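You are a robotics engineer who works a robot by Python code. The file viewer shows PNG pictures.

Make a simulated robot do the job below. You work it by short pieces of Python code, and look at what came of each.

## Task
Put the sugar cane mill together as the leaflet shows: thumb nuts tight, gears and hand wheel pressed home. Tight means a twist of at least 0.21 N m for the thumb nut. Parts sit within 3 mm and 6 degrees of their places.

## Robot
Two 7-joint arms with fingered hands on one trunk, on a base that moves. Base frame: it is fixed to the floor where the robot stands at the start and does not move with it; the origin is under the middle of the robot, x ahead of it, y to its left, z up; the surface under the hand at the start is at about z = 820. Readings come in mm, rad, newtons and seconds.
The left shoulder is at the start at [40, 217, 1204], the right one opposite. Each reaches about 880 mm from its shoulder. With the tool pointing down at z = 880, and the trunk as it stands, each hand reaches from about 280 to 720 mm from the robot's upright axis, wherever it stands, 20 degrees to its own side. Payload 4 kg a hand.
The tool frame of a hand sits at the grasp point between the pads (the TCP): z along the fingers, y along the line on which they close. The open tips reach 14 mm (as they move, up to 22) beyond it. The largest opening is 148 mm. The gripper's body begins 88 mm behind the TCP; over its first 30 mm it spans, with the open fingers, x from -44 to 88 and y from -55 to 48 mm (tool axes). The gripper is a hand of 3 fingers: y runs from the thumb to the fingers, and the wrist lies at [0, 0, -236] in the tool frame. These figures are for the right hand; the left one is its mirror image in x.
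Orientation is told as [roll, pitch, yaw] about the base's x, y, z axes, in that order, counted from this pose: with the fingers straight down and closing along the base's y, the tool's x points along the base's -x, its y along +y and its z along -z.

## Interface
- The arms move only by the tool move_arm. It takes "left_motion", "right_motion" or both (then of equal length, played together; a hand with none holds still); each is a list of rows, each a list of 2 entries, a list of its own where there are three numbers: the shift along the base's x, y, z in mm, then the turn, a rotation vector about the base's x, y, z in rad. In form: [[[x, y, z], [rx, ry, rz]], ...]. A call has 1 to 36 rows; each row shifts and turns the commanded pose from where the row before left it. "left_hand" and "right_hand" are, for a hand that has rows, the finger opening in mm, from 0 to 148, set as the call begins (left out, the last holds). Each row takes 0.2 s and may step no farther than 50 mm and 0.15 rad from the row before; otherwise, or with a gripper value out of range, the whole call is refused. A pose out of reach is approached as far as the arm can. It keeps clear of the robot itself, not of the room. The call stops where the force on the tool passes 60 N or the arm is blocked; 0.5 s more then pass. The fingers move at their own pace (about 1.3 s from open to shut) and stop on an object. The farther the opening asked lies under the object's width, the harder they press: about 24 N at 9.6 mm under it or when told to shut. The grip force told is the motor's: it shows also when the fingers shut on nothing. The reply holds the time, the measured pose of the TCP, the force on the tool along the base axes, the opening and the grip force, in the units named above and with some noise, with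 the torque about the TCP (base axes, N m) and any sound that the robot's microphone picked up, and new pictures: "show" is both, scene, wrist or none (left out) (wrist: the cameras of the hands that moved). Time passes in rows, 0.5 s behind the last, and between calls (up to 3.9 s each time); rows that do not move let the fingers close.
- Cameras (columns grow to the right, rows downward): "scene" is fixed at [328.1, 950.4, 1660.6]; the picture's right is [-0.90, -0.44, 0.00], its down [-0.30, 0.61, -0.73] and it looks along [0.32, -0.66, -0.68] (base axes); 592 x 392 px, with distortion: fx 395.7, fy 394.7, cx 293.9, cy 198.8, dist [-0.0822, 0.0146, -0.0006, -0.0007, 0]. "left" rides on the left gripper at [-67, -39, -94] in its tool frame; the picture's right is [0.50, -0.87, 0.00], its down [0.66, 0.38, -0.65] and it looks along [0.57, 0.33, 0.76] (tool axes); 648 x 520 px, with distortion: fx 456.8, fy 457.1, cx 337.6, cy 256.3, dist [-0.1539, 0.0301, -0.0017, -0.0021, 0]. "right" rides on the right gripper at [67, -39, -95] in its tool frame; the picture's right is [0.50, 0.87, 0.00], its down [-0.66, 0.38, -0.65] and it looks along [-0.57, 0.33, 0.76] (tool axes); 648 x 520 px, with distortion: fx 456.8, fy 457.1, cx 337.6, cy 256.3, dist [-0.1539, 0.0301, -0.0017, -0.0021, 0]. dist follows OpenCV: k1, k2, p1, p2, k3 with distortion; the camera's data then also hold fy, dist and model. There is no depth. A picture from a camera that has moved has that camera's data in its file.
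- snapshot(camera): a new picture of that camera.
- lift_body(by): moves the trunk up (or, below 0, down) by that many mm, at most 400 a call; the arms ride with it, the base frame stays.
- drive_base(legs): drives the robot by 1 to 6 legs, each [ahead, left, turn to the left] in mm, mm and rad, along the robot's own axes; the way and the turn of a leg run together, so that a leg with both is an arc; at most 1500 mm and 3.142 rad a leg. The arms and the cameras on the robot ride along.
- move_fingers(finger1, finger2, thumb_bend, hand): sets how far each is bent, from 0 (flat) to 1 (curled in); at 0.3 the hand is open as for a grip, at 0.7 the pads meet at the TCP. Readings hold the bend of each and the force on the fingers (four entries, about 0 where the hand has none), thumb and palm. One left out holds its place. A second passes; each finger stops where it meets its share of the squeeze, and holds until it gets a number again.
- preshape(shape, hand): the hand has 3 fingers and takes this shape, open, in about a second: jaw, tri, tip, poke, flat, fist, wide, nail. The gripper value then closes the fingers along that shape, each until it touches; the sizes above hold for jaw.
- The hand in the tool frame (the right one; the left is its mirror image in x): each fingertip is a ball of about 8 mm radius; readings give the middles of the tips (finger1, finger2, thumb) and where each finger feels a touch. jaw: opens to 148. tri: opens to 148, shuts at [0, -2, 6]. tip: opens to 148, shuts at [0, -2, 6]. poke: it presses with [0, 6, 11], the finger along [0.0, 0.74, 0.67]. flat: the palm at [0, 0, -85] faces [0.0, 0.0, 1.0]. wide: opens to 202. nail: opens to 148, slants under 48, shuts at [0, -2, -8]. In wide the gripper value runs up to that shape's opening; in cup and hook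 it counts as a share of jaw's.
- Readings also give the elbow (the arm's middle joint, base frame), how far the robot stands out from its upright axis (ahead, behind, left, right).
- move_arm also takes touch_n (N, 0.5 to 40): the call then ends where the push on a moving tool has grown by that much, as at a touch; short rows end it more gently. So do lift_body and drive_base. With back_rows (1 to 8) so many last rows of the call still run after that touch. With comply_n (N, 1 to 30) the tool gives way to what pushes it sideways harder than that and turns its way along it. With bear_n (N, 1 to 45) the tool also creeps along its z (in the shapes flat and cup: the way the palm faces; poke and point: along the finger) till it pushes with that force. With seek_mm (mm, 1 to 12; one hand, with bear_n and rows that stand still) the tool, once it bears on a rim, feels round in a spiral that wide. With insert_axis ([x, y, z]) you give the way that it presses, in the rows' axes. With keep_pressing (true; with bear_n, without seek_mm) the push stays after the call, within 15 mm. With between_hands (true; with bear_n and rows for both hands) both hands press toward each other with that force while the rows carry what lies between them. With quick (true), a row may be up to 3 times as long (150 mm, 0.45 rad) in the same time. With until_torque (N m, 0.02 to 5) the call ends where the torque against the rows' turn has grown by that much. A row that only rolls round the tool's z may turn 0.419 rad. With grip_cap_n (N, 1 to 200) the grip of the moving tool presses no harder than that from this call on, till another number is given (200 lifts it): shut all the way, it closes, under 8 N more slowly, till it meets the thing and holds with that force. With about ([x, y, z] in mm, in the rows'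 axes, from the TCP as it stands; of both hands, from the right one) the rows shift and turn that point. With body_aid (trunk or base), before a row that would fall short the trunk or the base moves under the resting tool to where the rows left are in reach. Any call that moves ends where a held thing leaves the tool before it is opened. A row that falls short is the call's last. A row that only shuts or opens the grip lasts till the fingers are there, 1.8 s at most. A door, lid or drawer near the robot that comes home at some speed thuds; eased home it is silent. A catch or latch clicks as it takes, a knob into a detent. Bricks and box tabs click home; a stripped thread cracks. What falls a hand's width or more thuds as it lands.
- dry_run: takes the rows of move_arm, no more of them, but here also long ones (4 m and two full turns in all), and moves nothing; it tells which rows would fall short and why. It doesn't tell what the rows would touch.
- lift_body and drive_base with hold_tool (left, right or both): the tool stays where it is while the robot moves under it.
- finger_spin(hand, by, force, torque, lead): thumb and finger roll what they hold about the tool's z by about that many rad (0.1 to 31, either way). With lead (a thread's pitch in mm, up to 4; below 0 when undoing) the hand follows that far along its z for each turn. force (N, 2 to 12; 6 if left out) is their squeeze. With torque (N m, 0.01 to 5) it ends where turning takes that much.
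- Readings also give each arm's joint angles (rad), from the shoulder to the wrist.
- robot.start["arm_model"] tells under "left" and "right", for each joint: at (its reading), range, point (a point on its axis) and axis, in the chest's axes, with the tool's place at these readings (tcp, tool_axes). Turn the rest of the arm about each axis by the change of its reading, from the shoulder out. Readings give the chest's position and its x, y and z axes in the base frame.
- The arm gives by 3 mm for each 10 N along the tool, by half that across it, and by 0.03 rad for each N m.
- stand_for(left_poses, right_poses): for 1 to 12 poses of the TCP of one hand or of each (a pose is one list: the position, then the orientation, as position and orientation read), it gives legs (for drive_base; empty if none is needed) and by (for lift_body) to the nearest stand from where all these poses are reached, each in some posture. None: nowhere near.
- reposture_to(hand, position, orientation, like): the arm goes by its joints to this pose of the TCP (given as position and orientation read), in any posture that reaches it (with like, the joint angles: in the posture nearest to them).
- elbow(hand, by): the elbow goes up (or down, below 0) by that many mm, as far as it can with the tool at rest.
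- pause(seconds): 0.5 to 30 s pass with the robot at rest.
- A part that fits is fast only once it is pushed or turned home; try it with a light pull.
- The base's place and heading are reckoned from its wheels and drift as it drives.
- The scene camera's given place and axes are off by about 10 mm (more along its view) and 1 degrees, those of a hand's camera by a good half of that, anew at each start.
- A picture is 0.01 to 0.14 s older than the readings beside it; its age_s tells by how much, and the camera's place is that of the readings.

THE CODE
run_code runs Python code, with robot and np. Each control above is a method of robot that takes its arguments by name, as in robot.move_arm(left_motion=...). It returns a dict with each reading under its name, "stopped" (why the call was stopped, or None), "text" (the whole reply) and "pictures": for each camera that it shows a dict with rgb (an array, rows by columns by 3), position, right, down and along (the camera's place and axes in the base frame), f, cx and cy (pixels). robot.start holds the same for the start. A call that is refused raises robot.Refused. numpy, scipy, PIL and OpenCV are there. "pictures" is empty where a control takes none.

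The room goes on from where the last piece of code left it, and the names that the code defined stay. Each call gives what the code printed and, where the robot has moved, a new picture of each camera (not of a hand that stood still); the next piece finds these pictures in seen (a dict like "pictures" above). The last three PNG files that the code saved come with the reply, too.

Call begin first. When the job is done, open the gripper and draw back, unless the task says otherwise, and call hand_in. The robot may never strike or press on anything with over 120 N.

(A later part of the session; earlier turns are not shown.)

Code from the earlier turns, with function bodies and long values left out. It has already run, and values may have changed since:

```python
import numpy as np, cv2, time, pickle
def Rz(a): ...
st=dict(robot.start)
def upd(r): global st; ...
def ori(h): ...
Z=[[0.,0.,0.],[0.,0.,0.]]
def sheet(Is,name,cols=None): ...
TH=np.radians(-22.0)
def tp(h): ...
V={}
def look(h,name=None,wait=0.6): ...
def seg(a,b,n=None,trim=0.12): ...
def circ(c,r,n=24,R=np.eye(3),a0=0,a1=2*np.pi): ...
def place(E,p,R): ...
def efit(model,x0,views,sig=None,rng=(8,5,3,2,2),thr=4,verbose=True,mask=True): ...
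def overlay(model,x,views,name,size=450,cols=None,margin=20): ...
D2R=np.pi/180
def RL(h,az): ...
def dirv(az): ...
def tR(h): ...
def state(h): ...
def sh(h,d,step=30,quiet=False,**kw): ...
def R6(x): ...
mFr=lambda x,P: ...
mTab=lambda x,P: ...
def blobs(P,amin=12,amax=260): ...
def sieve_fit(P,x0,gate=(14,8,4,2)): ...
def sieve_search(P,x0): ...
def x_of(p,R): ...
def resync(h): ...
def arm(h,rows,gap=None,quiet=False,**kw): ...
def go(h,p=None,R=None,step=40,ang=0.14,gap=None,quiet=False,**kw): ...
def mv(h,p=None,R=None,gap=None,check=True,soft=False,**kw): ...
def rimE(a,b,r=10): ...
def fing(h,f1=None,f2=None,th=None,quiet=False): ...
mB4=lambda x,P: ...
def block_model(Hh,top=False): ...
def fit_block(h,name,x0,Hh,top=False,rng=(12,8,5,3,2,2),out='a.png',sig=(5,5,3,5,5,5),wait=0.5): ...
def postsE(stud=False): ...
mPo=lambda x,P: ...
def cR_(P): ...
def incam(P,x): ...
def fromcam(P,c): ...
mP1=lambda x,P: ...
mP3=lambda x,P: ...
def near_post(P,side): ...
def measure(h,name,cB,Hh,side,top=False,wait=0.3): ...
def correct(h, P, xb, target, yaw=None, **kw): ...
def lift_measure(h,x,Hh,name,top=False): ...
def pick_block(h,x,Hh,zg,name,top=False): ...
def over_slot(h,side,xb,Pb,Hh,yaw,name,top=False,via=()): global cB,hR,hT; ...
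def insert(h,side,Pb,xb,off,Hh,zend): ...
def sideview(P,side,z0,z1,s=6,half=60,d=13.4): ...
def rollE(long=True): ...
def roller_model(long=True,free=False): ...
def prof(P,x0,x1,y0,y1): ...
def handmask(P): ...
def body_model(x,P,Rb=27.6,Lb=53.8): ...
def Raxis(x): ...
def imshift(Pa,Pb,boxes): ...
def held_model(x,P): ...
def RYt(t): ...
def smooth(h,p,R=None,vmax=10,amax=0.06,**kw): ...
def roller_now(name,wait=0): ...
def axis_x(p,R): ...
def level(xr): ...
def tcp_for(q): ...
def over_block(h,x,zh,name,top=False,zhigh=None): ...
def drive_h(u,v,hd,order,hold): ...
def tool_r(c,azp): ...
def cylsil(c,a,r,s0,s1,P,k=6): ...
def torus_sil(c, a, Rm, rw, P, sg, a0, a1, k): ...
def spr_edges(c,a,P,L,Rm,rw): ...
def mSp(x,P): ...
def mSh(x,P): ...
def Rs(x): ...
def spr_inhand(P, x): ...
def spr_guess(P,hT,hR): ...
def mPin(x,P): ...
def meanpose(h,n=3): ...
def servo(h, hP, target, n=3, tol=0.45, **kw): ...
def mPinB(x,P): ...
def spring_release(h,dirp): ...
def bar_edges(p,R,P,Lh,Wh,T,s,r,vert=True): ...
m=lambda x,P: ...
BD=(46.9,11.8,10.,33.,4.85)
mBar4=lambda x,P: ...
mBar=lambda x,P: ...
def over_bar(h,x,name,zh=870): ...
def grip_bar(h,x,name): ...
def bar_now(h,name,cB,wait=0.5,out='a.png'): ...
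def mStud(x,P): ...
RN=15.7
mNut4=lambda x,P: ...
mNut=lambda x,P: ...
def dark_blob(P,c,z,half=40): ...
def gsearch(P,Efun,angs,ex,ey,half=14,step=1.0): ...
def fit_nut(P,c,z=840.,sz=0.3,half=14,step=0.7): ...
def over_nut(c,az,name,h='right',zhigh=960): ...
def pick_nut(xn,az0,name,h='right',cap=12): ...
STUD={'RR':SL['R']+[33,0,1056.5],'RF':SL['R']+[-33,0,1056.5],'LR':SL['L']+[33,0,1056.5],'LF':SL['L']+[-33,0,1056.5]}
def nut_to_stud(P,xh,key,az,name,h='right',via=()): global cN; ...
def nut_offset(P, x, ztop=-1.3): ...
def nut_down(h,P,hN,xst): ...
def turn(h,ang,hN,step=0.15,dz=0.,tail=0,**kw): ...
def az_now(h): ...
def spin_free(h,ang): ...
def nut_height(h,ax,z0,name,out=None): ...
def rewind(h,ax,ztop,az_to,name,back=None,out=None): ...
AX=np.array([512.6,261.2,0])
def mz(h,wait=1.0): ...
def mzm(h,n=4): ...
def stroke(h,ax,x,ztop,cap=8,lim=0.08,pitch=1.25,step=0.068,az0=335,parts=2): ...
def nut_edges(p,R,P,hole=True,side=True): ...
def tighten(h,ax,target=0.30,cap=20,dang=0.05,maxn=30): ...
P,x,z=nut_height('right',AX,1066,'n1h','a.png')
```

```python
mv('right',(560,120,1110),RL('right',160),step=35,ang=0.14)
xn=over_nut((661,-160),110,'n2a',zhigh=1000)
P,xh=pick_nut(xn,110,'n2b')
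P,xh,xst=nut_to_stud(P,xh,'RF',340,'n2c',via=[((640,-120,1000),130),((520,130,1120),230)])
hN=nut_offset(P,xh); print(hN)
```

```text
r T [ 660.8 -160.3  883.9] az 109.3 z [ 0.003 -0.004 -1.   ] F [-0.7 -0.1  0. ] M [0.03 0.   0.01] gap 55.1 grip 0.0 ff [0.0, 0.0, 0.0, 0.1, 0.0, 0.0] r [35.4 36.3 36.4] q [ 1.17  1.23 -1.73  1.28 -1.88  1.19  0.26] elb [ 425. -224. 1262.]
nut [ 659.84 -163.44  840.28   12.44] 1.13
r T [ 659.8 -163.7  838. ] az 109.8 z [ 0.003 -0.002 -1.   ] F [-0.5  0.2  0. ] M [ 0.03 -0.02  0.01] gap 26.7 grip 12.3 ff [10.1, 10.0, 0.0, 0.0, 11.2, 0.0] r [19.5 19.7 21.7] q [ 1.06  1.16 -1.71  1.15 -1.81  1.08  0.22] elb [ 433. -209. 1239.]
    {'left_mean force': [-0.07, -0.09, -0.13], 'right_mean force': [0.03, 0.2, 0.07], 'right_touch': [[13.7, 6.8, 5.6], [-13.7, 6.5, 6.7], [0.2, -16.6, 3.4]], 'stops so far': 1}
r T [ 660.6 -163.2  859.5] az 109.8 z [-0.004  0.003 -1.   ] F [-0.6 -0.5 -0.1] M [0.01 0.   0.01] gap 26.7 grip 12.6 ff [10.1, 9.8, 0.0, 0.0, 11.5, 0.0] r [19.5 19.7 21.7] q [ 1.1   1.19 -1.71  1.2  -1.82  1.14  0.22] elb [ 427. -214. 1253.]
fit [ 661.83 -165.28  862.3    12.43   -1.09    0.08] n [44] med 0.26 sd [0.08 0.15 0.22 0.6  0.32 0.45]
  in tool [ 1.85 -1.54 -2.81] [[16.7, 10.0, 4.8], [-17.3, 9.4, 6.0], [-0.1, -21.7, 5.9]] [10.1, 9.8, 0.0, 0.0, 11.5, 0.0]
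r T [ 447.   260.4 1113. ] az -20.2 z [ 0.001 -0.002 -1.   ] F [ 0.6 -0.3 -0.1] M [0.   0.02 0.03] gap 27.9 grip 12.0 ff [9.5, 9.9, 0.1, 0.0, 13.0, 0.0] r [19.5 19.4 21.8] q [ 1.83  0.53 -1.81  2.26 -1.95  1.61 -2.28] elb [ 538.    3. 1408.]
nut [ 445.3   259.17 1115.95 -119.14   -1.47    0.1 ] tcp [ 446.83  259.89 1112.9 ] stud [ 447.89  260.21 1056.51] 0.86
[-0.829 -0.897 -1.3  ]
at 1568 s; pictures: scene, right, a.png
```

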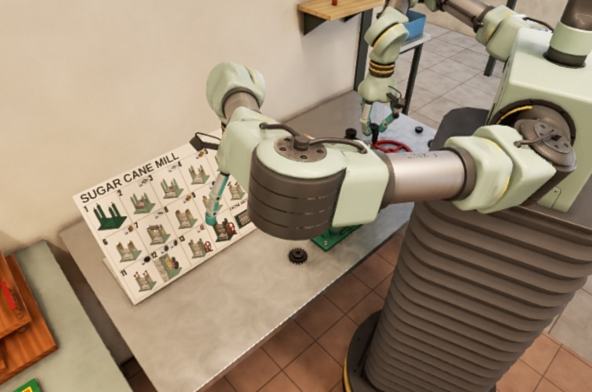

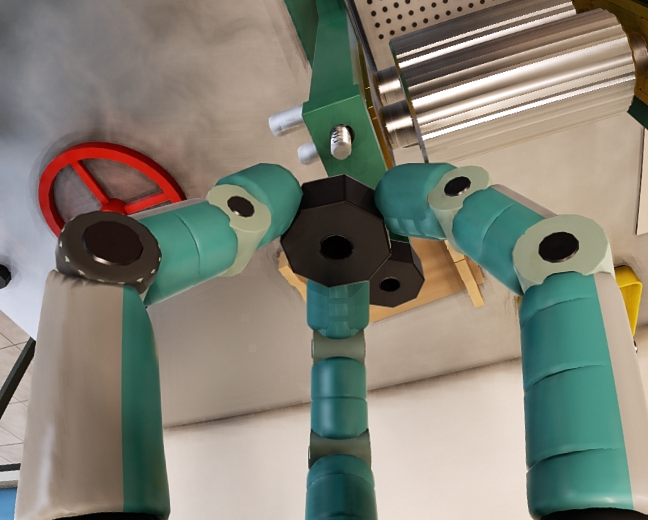

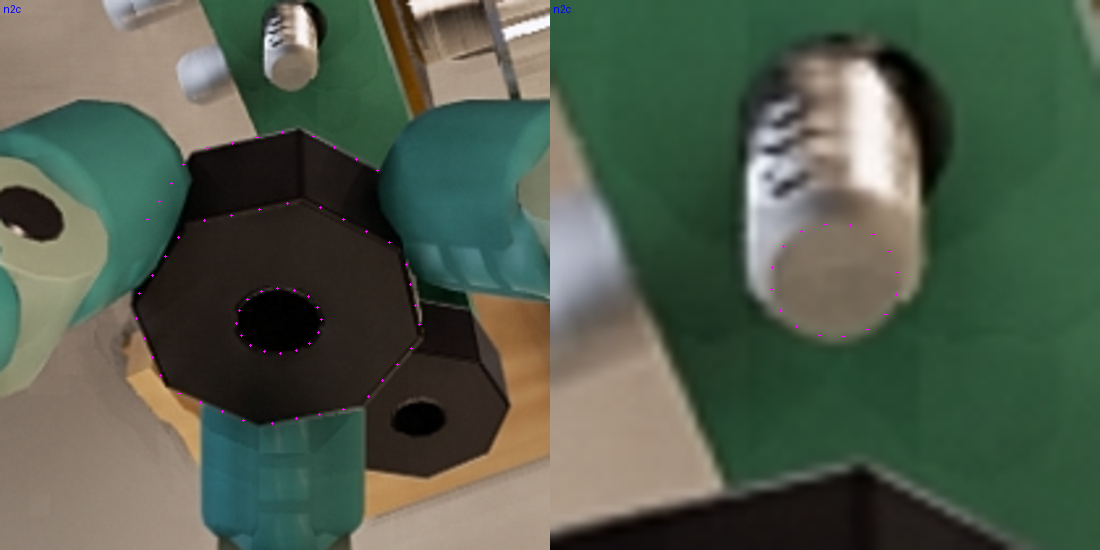

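```python
def start_nut(h,P,hN,xst):
    r=nut_down(h,P,hN,xst); p,R=meanpose(h,1); zb=(p+R@(hN+[0,0,20]))[2]
    if zb>1054.5: print('NOT ON'); return None
    est=[]
    def rec():
        p,R=meanpose(h,2); F=np.array(st[h+'_mean force'])@Rz(TH); est.append((p+R@hN)[:2]+0.25*F[:2]); print('  axis est',est[-1].round(2),'z bottom',round((p+R@(hN+[0,0,20]))[2],2))
    rec()
    for k in range(2):
        r=turn(h,2.36,hN,bear_n=3,until_torque=0.15); rec()
        if r['stopped']: print('STOPPED'); return None
    z0=tp(h)[2]; r=sh(h,[0,0,3],step=0.5,touch_n=6,quiet=True); upd(robot.pause(seconds=0.8)); print('pull test dz',round(tp(h)[2]-z0,2),'Fz',st[h+'_mean force'][2])
    return np.r_[np.mean(est,0),0],st[h+'_mean force'][2]<-1.2
hN=nut_offset(P,xh,-2.0)
res=start_nut('right',P,hN,xst); print(res)
```

```text
err [ 0.04  0.02 -4.4 ]
r T [ 448.9  262.2 1076.1] az -20.2 z [-0.001 -0.003 -1.   ] F [ 0.4 -0.1  0.5] M [-0.03  0.01  0.01] gap 28.2 grip 12.0 ff [10.1, 9.6, 0.0, 0.1, 14.5, 0.0] r [18.  19.4 21.8] q [ 1.76  0.52 -1.86  2.26 -2.03  1.57 -2.24] elb [ 540.    9. 1383.]
    {'right_touch': [[13.8, 5.0, 4.8], [-14.5, 4.7, 5.7], [0.0, -17.0, 4.3]], 'stops so far': 1, 'stopped in row 7 (right hand)': "the force on the tool changed by as much as was asked; the commanded pose now lies on the row's line, as far along as the tool got"}
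nut bottom [ 448.12  261.26 1058.1 ]
r T [ 448.8  262.4 1076. ] az -20.2 z [-0.001 -0.003 -1.   ] F [-0.2 -1.1  0.3] M [-0.03  0.05 -0.03] gap 28.2 grip 11.7 ff [10.1, 9.3, 0.0, 0.0, 14.4, 0.0] r [20.7 19.4 21.8] q [ 1.76  0.52 -1.86  2.26 -2.04  1.57 -2.24] elb [ 540.    9. 1383.]
NOT ON
None
at 1575 s; pictures: scene, right
```

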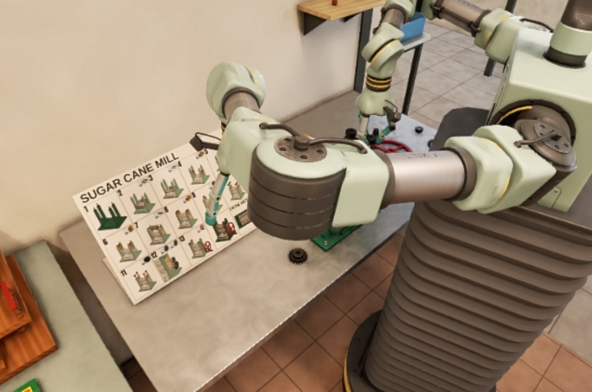

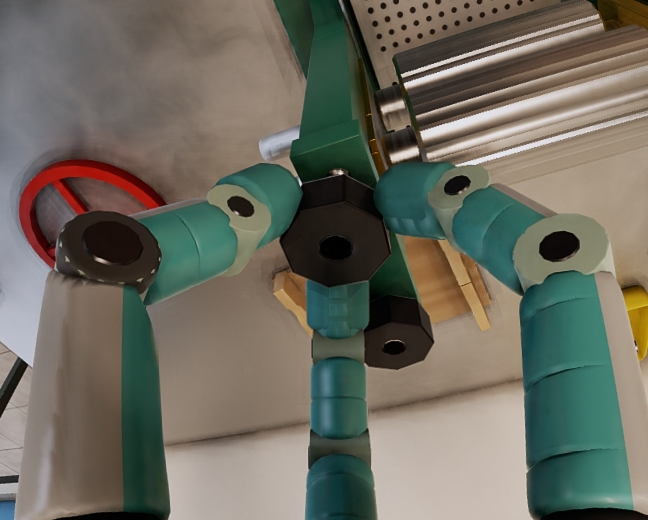

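```python
P=look('right','n2d',0.5)
x=efit(mNut,fromcam(P,cN),[P],sig=(1,1,0.5,2,2,2),rng=(3,2,2),verbose=False)
def mBarEnd(x,P):
    Lh,Wh,T,s,r=BD; sx=np.sign(P['position'][0]-x[0])
    E=[seg([sx*Lh,-Wh,0],[sx*Lh,Wh,0],10),seg([sx*Lh,Wh,0],[sx*(Lh-14),Wh,0],6),seg([sx*Lh,-Wh,0],[sx*(Lh-14),-Wh,0],6),circ([sx*s,0,0],r,8,np.eye(3),(0 if sx>0 else np.pi)-0.9,(0 if sx>0 else np.pi)+0.9)]
    return place(np.vstack(E),np.array(x[:3]),np.eye(3))
P0=V['n2c']; xb0=efit(mBarEnd,[480.4,261.8,1046.3],[P0],sig=(2,2,.1),rng=(5,3,2,2),mask=False); xb1=efit(mBarEnd,xb0,[P],sig=(2,2,.1),rng=(5,3,2,2),mask=False)
stud_now=xst+(xb1-xb0); nb=P['tp']+P['tR']@nut_offset(P,x,-2.0)-20*R6(x)[:,2]
print('stud',stud_now.round(2),'nut bottom',nb.round(2),x.round(2))
sheet(overlay(mBarEnd,xb0,[P0],None,550,margin=30)+overlay(mBarEnd,xb1,[P],None,550,margin=30),'a.png')
```

```text
fit [ 478.86  261.51 1046.32] n [26] med 0.28 sd [0.07 0.07 0.1 ]
fit [ 479.08  262.27 1046.35] n [28] med 0.25 sd [0.07 0.06 0.1 ]
stud [ 448.11  260.97 1056.53] nut bottom [ 447.52  260.69 1058.11] [ 446.4   261.15 1079.81 -115.47    0.07    0.64]
at 1575 s; pictures: scene, a.png
```

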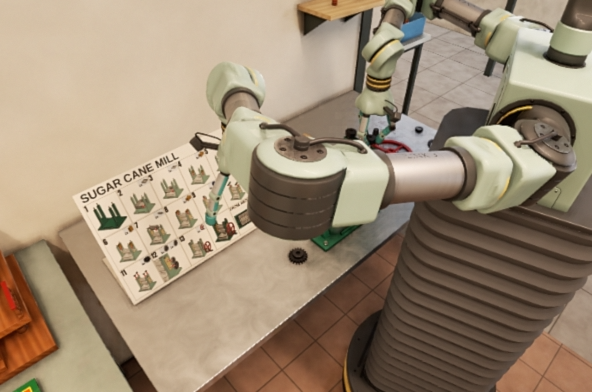

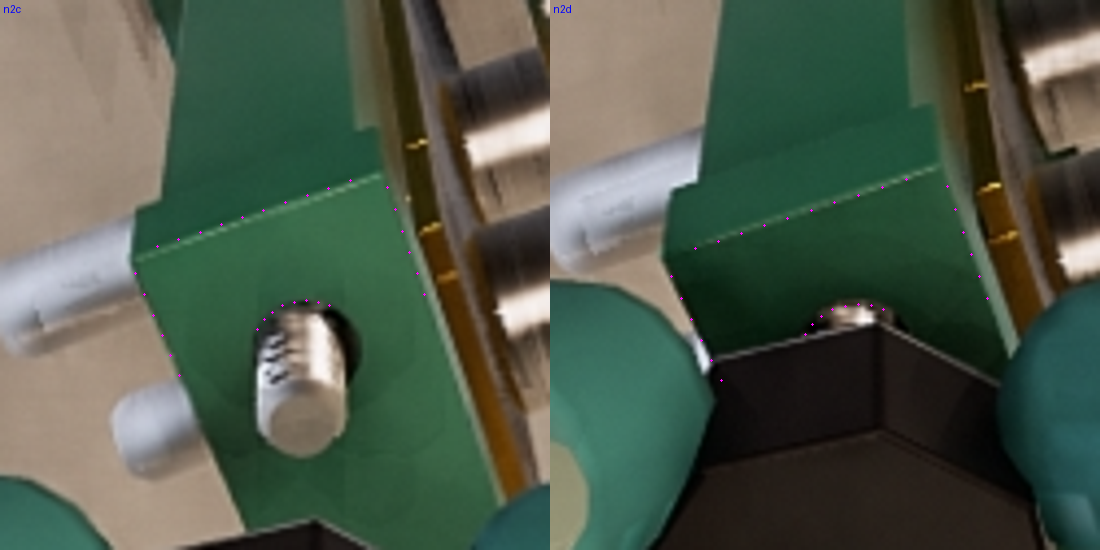

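```python
for k in STUD: STUD[k][2]=1058.0
sh('right',[0,0,2],step=1,quiet=True); sh('right',[-1.7,0.8,0],step=1)
r=sh('right',[0,0,-10],step=0.7,touch_n=3)
p,R=meanpose('right',2); print('nut bottom',(p+R@(hN+[0,0,20])).round(2)); state('right')
```

```text
r T [ 447.5  261.4 1077.7] az -20.2 z [ 0.001 -0.002 -1.   ] F [ 1.1 -0.2  0.6] M [0.03 0.01 0.02] gap 27.7 grip 11.6 ff [9.4, 9.4, 0.1, 0.0, 13.8, 0.0] r [20.7 19.4 21.8] q [ 1.76  0.52 -1.86  2.26 -2.03  1.57 -2.24] elb [ 543.   10. 1386.]
    {'right_touch': [[13.5, 5.3, 5.2], [-14.2, 5.1, 5.4], [-0.1, -17.5, 4.5]], 'stops so far': 1}
r T [ 447.7  261.3 1069.6] az -20.2 z [ 0.001 -0.002 -1.   ] F [ 1.1 -0.2  0.2] M [ 0.02 -0.01  0.01] gap 26.9 grip 12.1 ff [9.5, 9.5, 0.0, 0.0, 12.6, 0.1] r [19.3 20.5 20.7] q [ 1.75  0.51 -1.87  2.26 -2.05  1.56 -2.22] elb [ 543.   11. 1379.]
    {'right_touch': [[14.0, 6.2, 5.2], [-14.2, 6.0, 5.1], [0.1, -15.8, 5.0]], 'stops so far': 1, 'stopped in row 14 (right hand)': "the force on the tool changed by as much as was asked; the commanded pose now lies on the row's line, as far along as the tool got"}
nut bottom [ 446.86  260.21 1051.6 ]
r T [ 447.6  261.3 1069.6] az -20.2 z [ 0.001 -0.002 -1.   ] F [ 1.   0.2 -1. ] M [ 0.01 -0.02 -0.05] gap 26.9 grip 12.2 ff [9.5, 9.6, 0.1, 0.0, 12.7, 0.0] r [19.3 20.5 20.7] q [ 1.75  0.51 -1.87  2.26 -2.05  1.56 -2.22] elb [ 543.   11. 1379.]
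at 1581 s; pictures: scene, right
```

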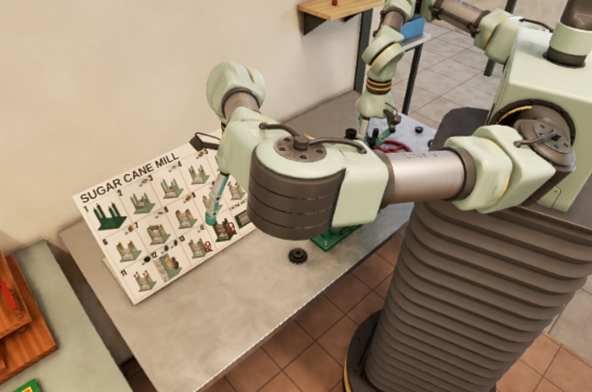

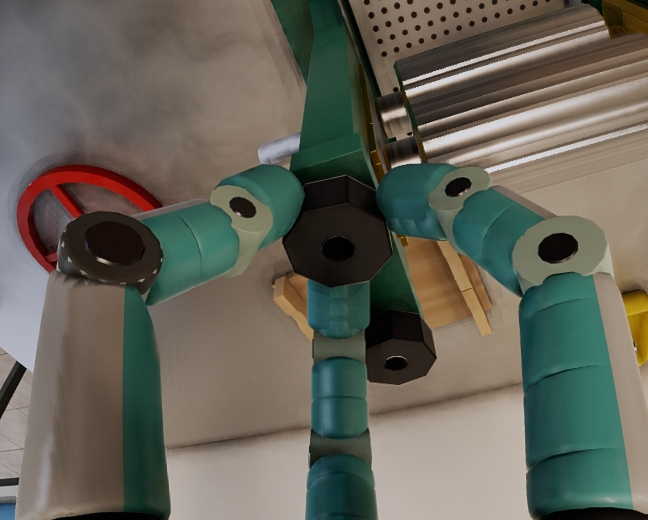

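```python
def first_turn(h,hN):
    est=[]
    def rec():
        p,R=meanpose(h,2); F=np.array(st[h+'_mean force'])@Rz(TH); est.append((p+R@hN)[:2]+0.25*F[:2]); print('  axis est',est[-1].round(2),'z bottom',round((p+R@(hN+[0,0,20]))[2],2))
    rec()
    for k in range(2):
        r=turn(h,2.36,hN,bear_n=3,until_torque=0.15); rec()
        if r['stopped']: print('STOPPED'); return None,False
    z0=tp(h)[2]; r=sh(h,[0,0,3],step=0.5,touch_n=6,quiet=True); upd(robot.pause(seconds=0.8)); print('pull test dz',round(tp(h)[2]-z0,2),'Fz',st[h+'_mean force'][2])
    return np.r_[np.mean(est,0),0],st[h+'_mean force'][2]<-1.2
def rewind(h,ax,ztop,az_to,name,out=None):
    arm(h,[Z,Z],gap=41,quiet=True)
    resync(h); a0=az_now(h); back=(az_to-a0)%360
    spin_free(h,-back*D2R)
    mv(h,(ax[0],ax[1],ztop-1),RL(h,az_to),step=3,check=False)
    return nut_height(h,ax,ztop,name,out)
def run_down(h,ax,name,z=1071.):
    P,x,z1=rewind(h,ax,z,335,name+'0','a.png'); z=(z+z1)/2
    for i in range(9):
        r,d,hN=stroke(h,ax,x,z,step=0.135,parts=1)
        if r['stopped'] or st[h+'_torque'][2]>0.09: break
        P,x,z1=rewind(h,ax,z-0.94,335,name+str(i+1),'a.png'); z=max(1066,(z-0.94+z1)/2)
    print('Mz',mzm(h),'az',az_now(h)); return r,z
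AX,ok=first_turn('right',hN); print(AX,ok)
if ok: r,z=run_down('right',AX,'n2e')
```

```text
axis est [447.13 260.37] z bottom 1051.6
r T [ 445.4  260.  1067.6] az -155.2 z [-0.008 -0.001 -1.   ] F [-1.1 -0.5  3. ] M [ 0.01 -0.01  0.03] gap 26.6 grip 11.1 ff [10.1, 10.4, 0.1, 0.0, 14.4, 0.1] r [19.3 20.5 20.7] q [ 1.48  0.55 -1.55  2.26 -2.28  1.95 -0.06] elb [ 543.   -3. 1303.]
  axis est [444.94 261.13] z bottom 1049.6
r T [ 444.2  261.4 1067.9] az 69.6 z [-0.002  0.004 -1.   ] F [0.9 1.3 2.7] M [-0.01 -0.01  0.05] gap 27.6 grip 11.5 ff [10.1, 10.6, 0.0, 0.0, 13.6, 0.1] r [20.5 19.4 20.7] q [ 1.18  0.5  -1.2   2.26 -2.7   2.48  1.93] elb [ 529.    9. 1217.]
  axis est [445.35 260.82] z bottom 1049.85
pull test dz 1.9 Fz -5.01
[445.809 260.773   0.   ] True
  nut [ 445.95  262.2  1072.67   16.68] top z on axis 1072.07
r T [ 444.1  262.2 1070.6] az 69.0 z [-0.002 -0.001 -1.   ] F [2.8 1.5 0.6] M [-0.02 -0.03  0.06] gap 26.1 grip 8.7 ff [5.4, 7.2, 0.1, 0.1, 9.0, 0.0] r [19.9 20.  22.1] q [ 1.29  0.52 -1.31  2.27 -2.52  2.29  2.11] elb [ 535.    7. 1248.]
  turned 270 None None
  nut [ 445.86  261.3  1071.62   18.05] top z on axis 1071.4
r T [ 446.9  262.2 1070. ] az 70.6 z [-0.005  0.004 -1.   ] F [1.6 1.2 0.6] M [-0.01  0.02  0.01] gap 25.0 grip 5.8 ff [4.4, 5.5, 0.1, 0.0, 6.3, 0.1] r [21.6 21.1 20.2] q [ 1.31  0.53 -1.32  2.26 -2.48  2.26  2.09] elb [ 538.    2. 1246.]
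  turned 270 None None
  nut [ 445.46  260.94 1070.38   20.28] top z on axis 1069.88
r T [ 446.   262.1 1067.9] az 72.8 z [-0.01  -0.004 -1.   ] F [-1.3 -1.9 -0.3] M [-0.03 -0.01  0.  ] gap 27.9 grip 6.5 ff [5.2, 3.4, 0.1, 0.0, 6.4, 0.0] r [20.7 21.  22.3] q [ 1.32  0.52 -1.33  2.26 -2.47  2.24  2.06] elb [ 541.    4. 1247.]
  turned 270 None None
  nut [ 445.91  261.03 1068.71   20.36] top z on axis 1068.69
r T [ 447.5  259.5 1068.2] az 72.9 z [-0.004 -0.003 -1.   ] F [-1.6  2.5  0.6] M [0.05 0.01 0.02] gap 25.5 grip 7.4 ff [7.4, 7.6, 0.0, 0.0, 6.5, 0.1] r [20.6 23.  19.3] q [ 1.3   0.53 -1.31  2.26 -2.5   2.27  2.04] elb [ 538.    1. 1242.]
  turned 270 None None
  nut [ 446.11  261.51 1068.68   20.52] top z on axis 1068.62
r T [ 447.   259.5 1066.5] az -148.5 z [-0.003  0.01  -1.   ] F [-1.1  4.2  0.5] M [ 0.   -0.01  0.03] gap 28.5 grip 8.4 ff [4.3, 4.7, 0.0, 0.0, 9.2, 0.0] r [20.3 20.5 22.2] q [ 1.62  0.56 -1.7   2.27 -2.15  1.75 -0.08] elb [ 545.   -4. 1334.]
    {'stopped in row 18 (right hand)': 'the torque grew by the amount asked; the commanded pose is now the measured one'}
  turned 132 stopped in row 18 (right hand): the torque grew by the amount asked; the commanded pose is now the measured one None
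Mz 0.045000000000000005 az -148.4623282942124
at 1677 s; pictures: scene, right, a.png
```

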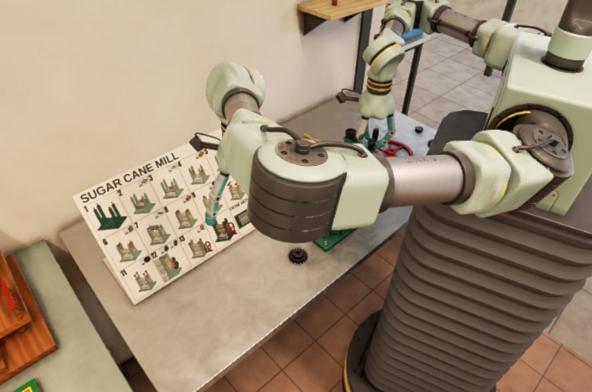

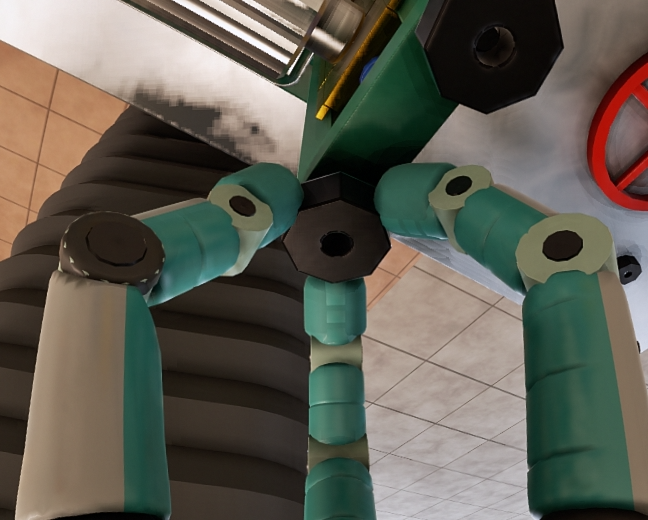

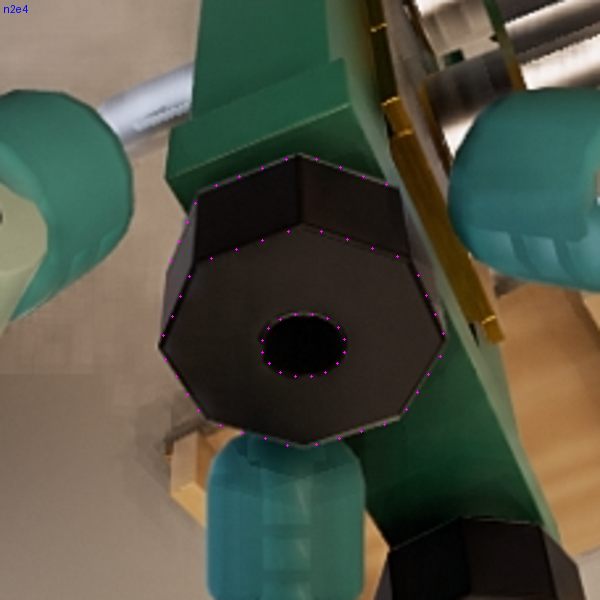

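```python
def final_tighten(h,ax,name,z=1066.5,target=0.30):
    P,x,z1=rewind(h,ax,z,335,name,'a.png')
    fl=x[3]+22.5+120; az=fl+45*np.round((335-fl)/45)
    mv(h,(ax[0],ax[1],z-1.5),RL(h,az),step=3,ang=0.12,check=False); m0=mzm(h,4); print('zero',round(m0,3))
    log=tighten(h,ax,0.19+m0,cap=22,dang=0.14,maxn=24)
    if log[-1][1]>=0.19+m0: log+=tighten(h,ax,target+m0,cap=22,dang=0.07,maxn=14)
    m=mzm(h,6); print('mean',round(m,3),'net',round(m-m0,3)); return m-m0
m=final_tighten('right',AX,'n2f')
```

```text
nut [ 445.94  261.68 1068.01   28.65] top z on axis 1067.66
zero 0.007
r T [ 447.4  261.5 1064.4] az -8.9 z [-0.002  0.    -1.   ] F [ 0.6 -0.2  0.2] M [-0.03 -0.   -0.03] gap 28.0 grip 15.6 ff [12.3, 13.5, 0.1, 0.0, 12.8, 0.1] r [20.9 20.1 19.6] q [ 1.86  0.48 -2.01  2.26 -1.95  1.39 -2.36] elb [ 536.   16. 1409.]
(np.float64(8.0), 0.157) [0.18 0.12 0.17] [ 0.6  0.3 -0.2] [18.1, 19.5] 19.6  
(np.float64(15.6), 0.183) [0.2  0.17 0.18] [1.5 0.2 0.2] [17.2, 20.9] 20.0  
(np.float64(23.5), 0.2) [0.21 0.19 0.2 ] [ 1.1  0.6 -0.5] [17.1, 21.6] 20.8  
r T [ 447.3  262.6 1064.1] az -32.5 z [ 0.003 -0.004 -1.   ] F [1.5 1.6 0.3] M [-0.   -0.08  0.19] gap 27.5 grip 22.0 ff [16.3, 22.8, 0.1, 0.1, 21.1, 0.1] r [18.9 20.7 19.6] q [ 1.83  0.49 -1.96  2.26 -1.99  1.45 -1.96] elb [ 543.   18. 1397.]
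(np.float64(4.3), 0.23) [0.2  0.26 0.23] [ 1.1  2.8 -0.6] [17.3, 21.4] 22.3  
(np.float64(8.3), 0.253) [0.25 0.25 0.26] [ 3.1  3.3 -0.5] [17.8, 21.6] 21.9  
(np.float64(12.3), 0.243) [0.24 0.23 0.26] [ 1.7  3.1 -0.9] [18.0, 21.2] 22.1  
(np.float64(16.3), 0.303) [0.3  0.29 0.32] [ 0.7  2.5 -1.3] [16.8, 20.5] 22.5  
(np.float64(20.1), 0.29) [0.29 0.26 0.32] [ 2.4  3.3 -0.4] [17.0, 21.0] 22.7  
(np.float64(24.2), 0.32) [0.3  0.34 0.32] [ 2.6  3.5 -0.2] [17.6, 21.1] 22.5  
mean 0.307 net 0.299
at 1707 s; pictures: scene, right, a.png
```

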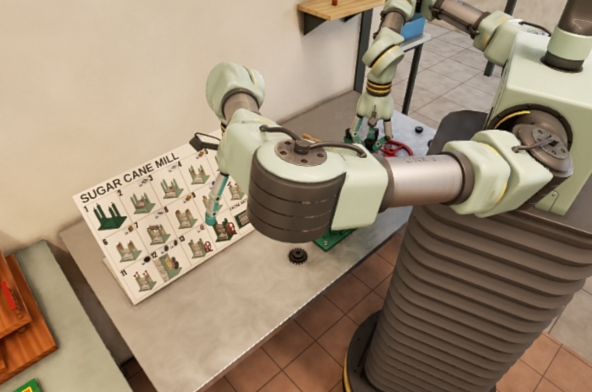

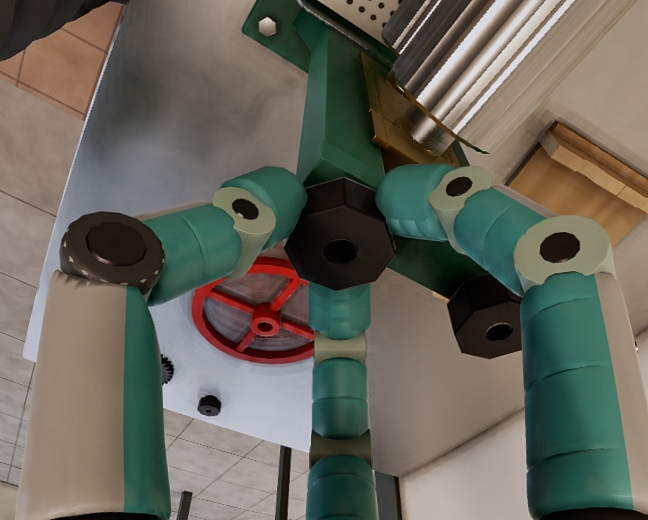

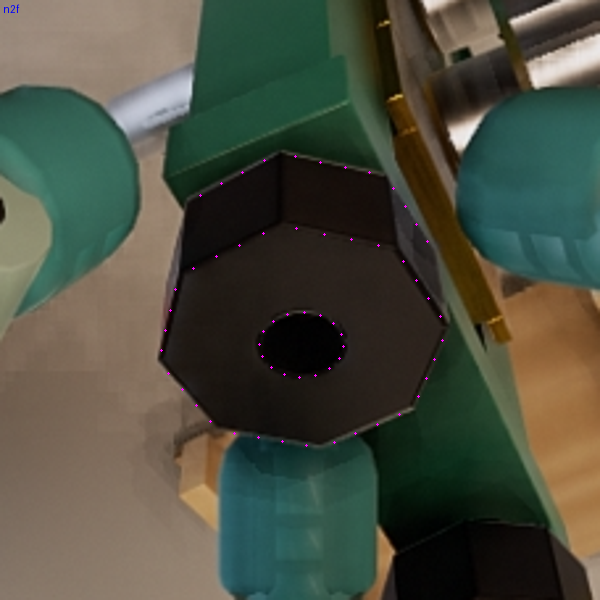

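```python
arm('right',[Z,Z],gap=41,quiet=True); resync('right'); sh('right',[0,0,50],step=10)
mv('right',(540,120,1115),RL('right',200),step=35,ang=0.14)
xn=over_nut((578,-238),110,'n3a',zhigh=1000)
P,xh=pick_nut(xn,110,'n3b'); zt=-(xn[2]-839)-0.5
P,xh,xst=nut_to_stud(P,xh,'LR',350,'n3c',via=[((600,-150,1000),130),((560,150,1125),220),((540,350,1125),300)])
hN=nut_offset(P,xh,-1.5); print(hN)
```

```text
r T [ 447.3  261.1 1114.3] az -57.2 z [ 0.  0. -1.] F [ 0.  -0.3  0.6] M [ 0.02 -0.04  0.01] gap 40.4 grip 0.0 ff [0.0, 0.0, 0.1, 0.0, 0.0, 0.0] r [27.9 28.3 28.6] q [ 1.89  0.53 -1.84  2.26 -1.89  1.57 -1.63] elb [ 531.    1. 1418.]
    {'stops so far': 1}
r T [ 577.9 -237.9  881.2] az 109.7 z [ 0.002 -0.001 -1.   ] F [-0.1 -0.4  0. ] M [-0.05 -0.    0.02] gap 54.7 grip 0.0 ff [0.0, 0.1, 0.0, 0.0, 0.0, 0.1] r [35.6 34.8 36.5] q [ 1.31  1.46 -2.03  1.45 -1.77  1.    0.23] elb [ 362. -275. 1299.]
nut [ 565.74 -235.42  840.     25.63] 1.18
r T [ 564.9 -235.3  839.4] az 122.8 z [-0.002 -0.    -1.   ] F [-0.1  0.1 -0.1] M [ 0.   -0.01  0.  ] gap 26.8 grip 11.9 ff [10.1, 9.7, 0.0, 0.0, 10.9, 0.0] r [19.5 20.9 21.2] q [ 1.19  1.4  -2.05  1.39 -1.68  0.84  0.04] elb [ 378. -265. 1286.]
    {'left_mean force': [-0.05, 0.06, -0.1], 'right_mean force': [0.07, 0.02, 0.01], 'right_touch': [[12.8, 5.5, 6.0], [-15.3, 6.7, 5.1], [0.1, -15.3, 4.7]], 'stops so far': 1}
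r T [ 565.5 -235.6  859.7] az 122.8 z [-0.002 -0.    -1.   ] F [-0.4  0.7 -0.4] M [-0.03 -0.01  0.01] gap 26.8 grip 12.3 ff [10.1, 9.7, 0.1, 0.0, 10.9, 0.0] r [19.5 20.9 21.2] q [ 1.24  1.44 -2.03  1.44 -1.74  0.91  0.04] elb [ 365. -273. 1294.]
fit [ 567.08 -235.61  861.41   24.75   -1.14   -0.03] n [43] med 0.26 sd [0.11 0.14 0.23 0.63 0.41 0.45]
  in tool [ 0.07 -1.53 -1.71] [[16.5, 10.3, 5.9], [-17.5, 11.4, 5.6], [0.2, -21.2, 5.5]] [10.1, 9.7, 0.1, 0.0, 10.9, 0.0]
r T [ 513.3  429.7 1113.1] az -10.1 z [-0.005  0.004 -1.   ] F [-0.9 -0.1 -0.3] M [ 0.03  0.   -0.01] gap 27.7 grip 12.3 ff [9.6, 8.9, 0.0, 0.0, 13.0, 0.0] r [18.9 20.1 20.6] q [ 1.82  0.11 -1.86  1.56 -1.78  1.56 -2.74] elb [ 520.  154. 1413.]
nut [ 512.85  429.15 1115.49 -108.01    0.07   -0.14] tcp [ 513.13  430.13 1113.3 ] stud [ 514.14  430.02 1058.  ] 0.74
[-0.907 -0.633 -1.5  ]
at 1738 s; pictures: scene, right, a.png
```

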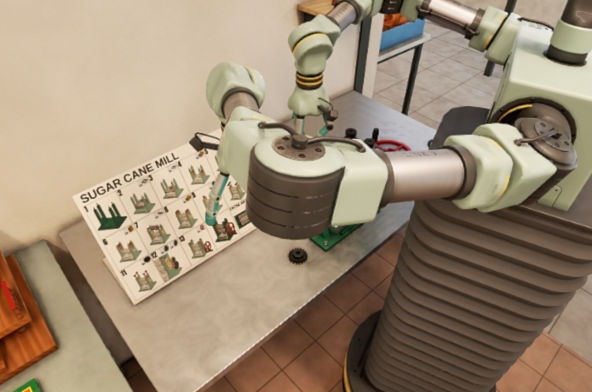

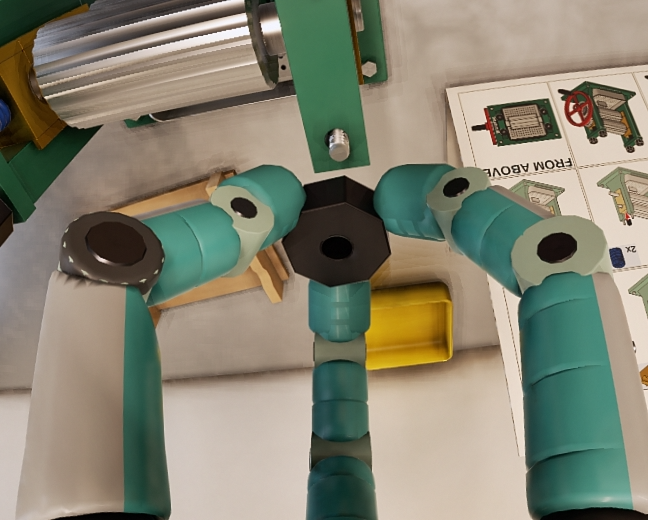

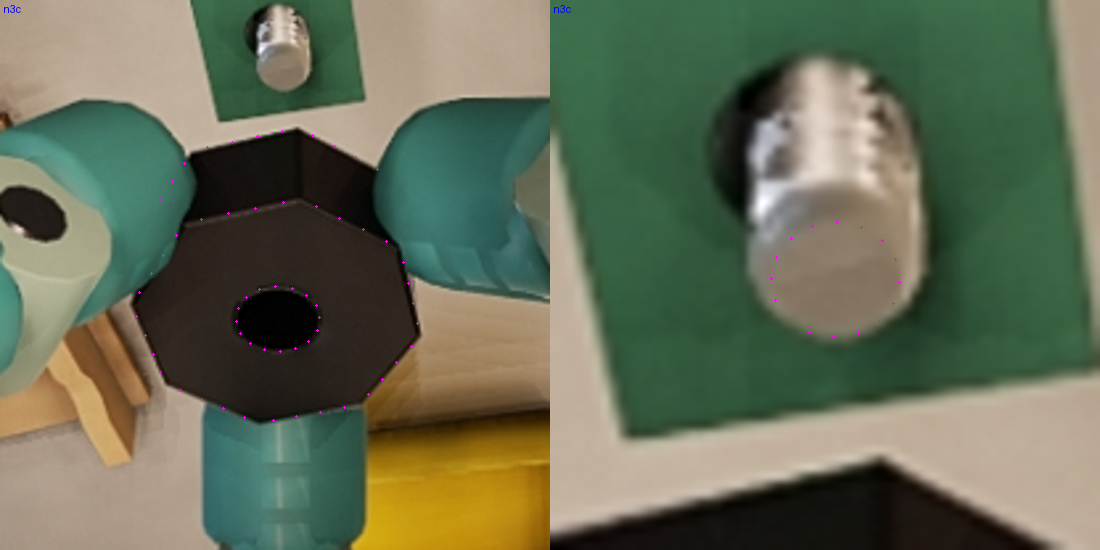

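```python
def nut_on(h,P,hN,xst):
    b=P['tp']+P['tR']@(hN+[0,0,20])
    sh(h,np.r_[xst[:2],1062.5]-b,step=5,touch_n=4,quiet=True)
    for k,o in enumerate([(0,0),(-1.4,0),(0,1.4),(1.4,0),(0,-1.4)]):
        p,R=meanpose(h,2); e=xst+[*o,0]-(p+R@(hN+[0,0,20])); print('err',e.round(2))
        sh(h,[0.7*e[0],0.7*e[1],-0.5],step=1,quiet=True)
        r=sh(h,[0,0,-15],step=0.7,touch_n=3,quiet=True)
        p,R=meanpose(h,2); b=p+R@(hN+[0,0,20]); print('nut bottom',b.round(2)); state(h)
        if b[2]<1053.5: return True
        sh(h,[0,0,1061-b[2]],step=1,quiet=True)
    return False
ok=nut_on('right',P,hN,xst+[-0.6,0,0])
if ok:
    AX,ok=first_turn('right',hN); print(AX,ok)
if ok: r,z=run_down('right',AX,'n3e')
```

```text
err [-0.84 -0.47 -4.75]
nut bottom [ 512.61  431.12 1053.6 ]
r T [ 512.4  432.2 1072.1] az -10.0 z [-0.003 -0.001 -1.   ] F [-2.3  2.6 -1.6] M [ 0.05 -0.01  0.  ] gap 26.6 grip 12.1 ff [9.4, 9.4, 0.0, 0.0, 12.9, 0.0] r [19.9 20.4 20.6] q [ 1.74  0.1  -1.9   1.56 -1.83  1.5  -2.7 ] elb [ 528.  159. 1388.]
err [-2.14 -1.28 -2.55]
nut bottom [ 512.67  430.78 1052.8 ]
r T [ 512.4  431.8 1071.3] az -10.0 z [-0.002  0.001 -1.   ] F [ 1.6  2.8 -1.1] M [ 0.02  0.01 -0.04] gap 27.0 grip 12.0 ff [10.8, 10.8, 0.1, 0.1, 11.8, 0.0] r [19.9 20.4 20.1] q [ 1.74  0.1  -1.9   1.56 -1.83  1.5  -2.7 ] elb [ 525.  159. 1391.]
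  axis est [513.1  431.52] z bottom 1052.8
r T [ 514.3  428.7 1070.9] az -145.3 z [ 0.004 -0.003 -1.   ] F [0.8 0.7 3.1] M [0.01 0.   0.01] gap 27.7 grip 12.5 ff [9.7, 9.5, 0.0, 0.0, 14.2, 0.1] r [19.4 20.4 22. ] q [ 1.64  0.13 -1.74  1.57 -2.03  1.69 -0.39] elb [ 535.  149. 1352.]
  axis est [513.66 429.36] z bottom 1052.29
r T [ 510.8  430.9 1069.6] az 79.5 z [-0.004  0.002 -1.   ] F [-1.3  3.   1.3] M [ 0.02 -0.05  0.06] gap 28.1 grip 12.4 ff [10.1, 10.3, 0.0, 0.0, 11.8, 0.0] r [17.6 20.5 21.6] q [ 1.45  0.14 -1.48  1.57 -2.35  2.    1.81] elb [ 531.  148. 1294.]
  axis est [512.21 431.92] z bottom 1051.2
pull test dz 0.4 Fz -2.79
[512.991 430.933   0.   ] True
  nut [ 512.58  430.76 1072.37   25.89] top z on axis 1071.99
r T [ 512.   431.4 1069.6] az 78.4 z [ 0.     0.005 -1.   ] F [-3.1 -1.3 -0.1] M [-0.04  0.06  0.06] gap 25.0 grip 7.7 ff [8.2, 6.7, 0.1, 0.1, 9.2, 0.0] r [20.8 20.6 21.4] q [ 1.46  0.13 -1.5   1.56 -2.34  1.98  1.84] elb [ 533.  147. 1301.]
  turned 270 None None
  nut [ 512.35  431.17 1070.77   27.65] top z on axis 1069.89
r T [ 512.4  432.  1068. ] az 79.9 z [-0.006 -0.005 -1.   ] F [-2.1 -0.4  0.1] M [-0.01  0.01  0.06] gap 24.4 grip 7.9 ff [7.6, 7.0, 0.0, 0.0, 9.0, 0.1] r [22.  21.3 20.1] q [ 1.47  0.13 -1.52  1.54 -2.31  1.96  1.82] elb [ 530.  148. 1302.]
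  turned 270 None None
  nut [ 511.9   430.87 1070.1    29.16] top z on axis 1068.87
r T [ 511.1  432.4 1067.4] az 81.8 z [-0.007  0.001 -1.   ] F [ 1.1  0.3 -0.6] M [ 0.   -0.05  0.05] gap 27.7 grip 8.1 ff [5.3, 5.7, 0.1, 0.0, 9.1, 0.1] r [21.  19.5 22.3] q [ 1.47  0.13 -1.52  1.55 -2.31  1.96  1.79] elb [ 531.  150. 1299.]
  turned 270 None None
  nut [ 512.36  430.64 1068.72   29.74] top z on axis 1068.14
r T [ 513.6  431.1 1065.8] az 82.3 z [-0.005 -0.005 -1.   ] F [-1.   2.9 -0.7] M [0.01 0.03 0.03] gap 26.3 grip 8.3 ff [6.5, 7.0, 0.1, 0.1, 6.8, 0.0] r [21.6 22.  19.8] q [ 1.46  0.13 -1.51  1.55 -2.33  1.97  1.77] elb [ 531.  148. 1299.]
  turned 270 None None
  nut [ 512.7   431.39 1067.46   31.38] top z on axis 1066.88
r T [ 514.9  432.5 1065.9] az -123.8 z [-0.002  0.002 -1.   ] F [-0.6 -0.8 -0.3] M [0.01 0.01 0.03] gap 27.9 grip 8.0 ff [6.4, 7.8, 0.1, 0.0, 7.8, 0.0] r [19.4 21.4 20.8] q [ 1.69  0.11 -1.83  1.55 -1.92  1.58 -0.74] elb [ 532.  160. 1368.]
    {'stopped in row 16 (right hand)': 'the torque grew by the amount asked; the commanded pose is now the measured one'}
  turned 118 stopped in row 16 (right hand): the torque grew by the amount asked; the commanded pose is now the measured one None
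Mz 0.0075 az -123.47032446594427
at 1850 s; pictures: scene, right, a.png
```

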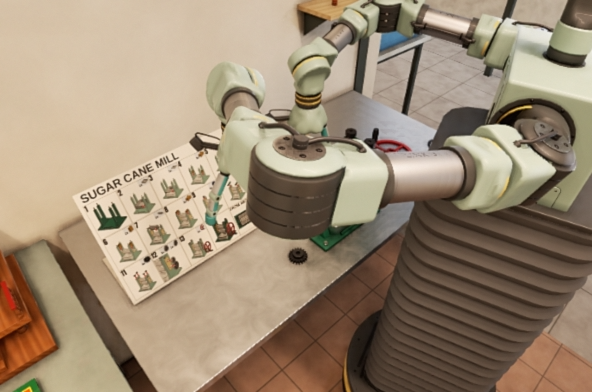

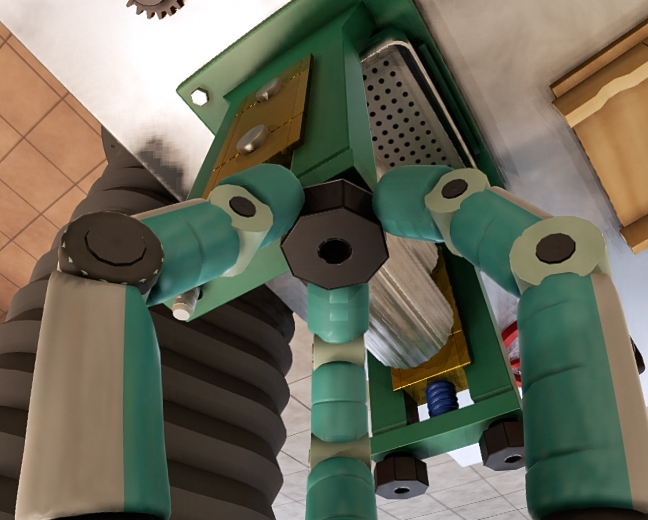

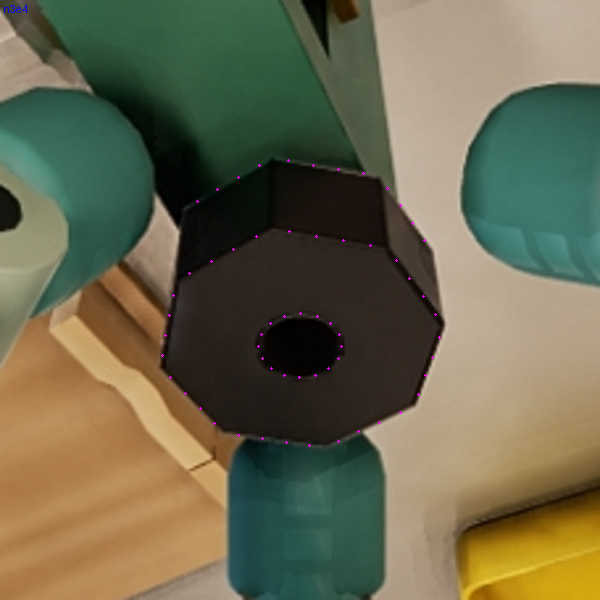

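```python
m=final_tighten('right',AX,'n3f')
```

```text
nut [ 512.54  431.28 1068.03    4.11] top z on axis 1067.33
zero 0.002
r T [ 513.6  430.1 1064.2] az -33.4 z [-0.002 -0.002 -1.   ] F [-1.   0.6  0.1] M [0.02 0.01 0.01] gap 25.4 grip 15.4 ff [14.0, 12.6, 0.0, 0.1, 15.6, 0.0] r [22.1 20.  19.9] q [ 1.76  0.09 -1.94  1.56 -1.78  1.45 -2.28] elb [ 527.  162. 1391.]
(np.float64(7.7), 0.123) [0.15 0.13 0.09] [0.5 0.1 0.3] [19.7, 19.0] 22.4  
(np.float64(15.9), 0.137) [0.12 0.16 0.13] [ 2.5 -0.5  0. ] [18.4, 20.6] 22.9  
(np.float64(23.7), 0.18) [0.14 0.19 0.21] [ 2.6 -0.4  0.4] [19.3, 20.5] 23.0  
(np.float64(31.7), 0.193) [0.17 0.19 0.22] [-0.2 -1.   0. ] [18.9, 20.6] 24.2  
r T [ 513.5  429.8 1064. ] az -65.1 z [-0.005 -0.003 -1.   ] F [ 1.5  0.4 -0.1] M [-0.05 -0.02  0.17] gap 25.7 grip 22.0 ff [18.8, 19.7, 0.0, 0.0, 23.8, 0.0] r [20.7 20.  20.3] q [ 1.75  0.09 -1.92  1.56 -1.81  1.48 -1.73] elb [ 526.  160. 1387.]
(np.float64(4.1), 0.213) [0.23 0.21 0.2 ] [-1.1  1.6  0.3] [18.6, 17.8] 25.1  
(np.float64(8.1), 0.243) [0.25 0.24 0.24] [ 0.5 -1.   0. ] [19.1, 18.3] 24.1  
(np.float64(12.0), 0.237) [0.24 0.23 0.24] [ 0.2 -1.4 -0.7] [18.8, 18.2] 23.4  
(np.float64(15.9), 0.267) [0.29 0.25 0.26] [ 0.2 -0.7 -0.6] [19.7, 17.8] 23.3  
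(np.float64(19.9), 0.293) [0.31 0.27 0.3 ] [ 0.3 -0.8  0.3] [20.1, 17.0] 23.1  
(np.float64(23.9), 0.173) [0.28 0.14 0.1 ] [-1.8  3.5  0.9] [24.0, 14.2] 20.0  
(np.float64(28.2), 0.05) [0.07 0.07 0.01] [-4.4  2.6 -0.7] [25.2, 14.8] 17.5  
(np.float64(32.4), 0.083) [0.08 0.08 0.09] [-6.6  1.3 -0.6] [25.8, 15.5] 16.4  
(np.float64(36.1), 0.197) [0.22 0.18 0.19] [-5.7  2.6  0.8] [26.5, 16.5] 15.6  
(np.float64(39.7), 0.323) [0.34 0.31 0.32] [-5.7  5.   0.5] [27.0, 17.1] 17.0  
mean 0.315 net 0.312
at 1894 s; pictures: scene, right, a.png
```

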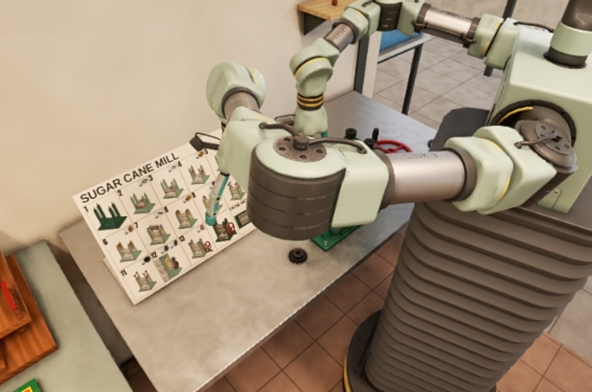

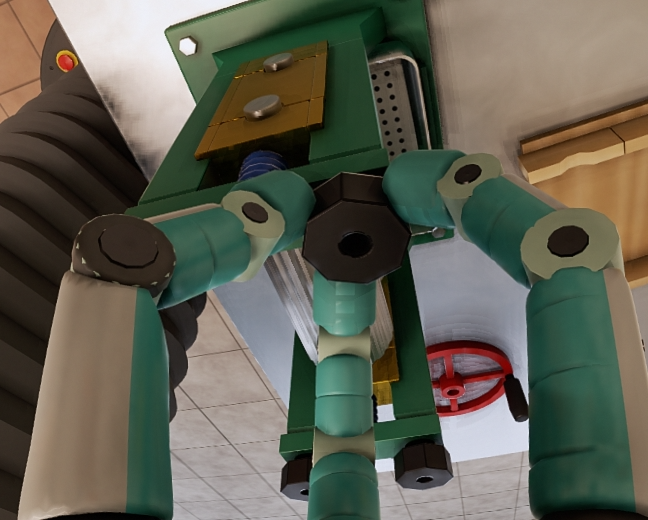

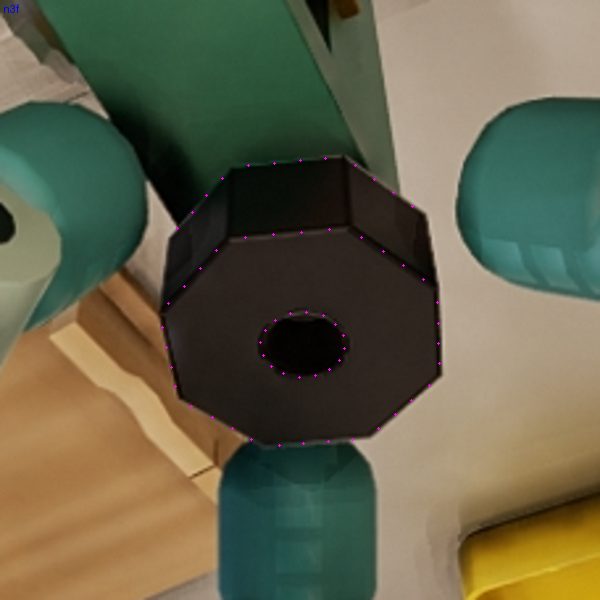

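```python
arm('right',[Z,Z],gap=44,quiet=True); resync('right')
P,x,z=nut_height('right',AX,1067,'n3g','b.png')
sh('right',[0,0,55],step=10)
mv('right',(520,150,1125),RL('right',210),step=35,ang=0.14)
mv('right',(500,-100,1000),RL('right',150),step=35,ang=0.14)
xn=over_nut((425,-122),130,'n4a',zhigh=930)
```

```text
nut [ 513.17  431.92 1067.16    0.07] top z on axis 1065.92
r T [ 511.4  429.5 1120.3] az -105.8 z [-0.001  0.    -1.   ] F [ 0.1  0.4 -0.3] M [ 0.02 -0.01  0.01] gap 46.3 grip 0.2 ff [0.0, 0.0, 0.0, 0.0, 0.1, 0.0] r [30.2 30.3 29.8] q [ 1.81  0.12 -1.81  1.57 -1.82  1.62 -1.09] elb [ 521.  154. 1410.]
    {'stops so far': 1}
r T [ 425.9 -122.3  882.2] az 129.7 z [-0.004  0.    -1.   ] F [0.3 0.2 1. ] M [ 0.02 -0.04  0.  ] gap 57.7 grip 0.0 ff [0.0, 0.0, 0.0, 0.1, 0.0, 0.1] r [35.6 36.7 36. ] q [ 1.4   1.58 -2.29  2.17 -2.45  1.02  0.71] elb [ 319. -293. 1313.]
nut [ 417.96 -121.49  840.07   -0.88] 1.16
at 1908 s; pictures: scene, right, b.png, a.png
```

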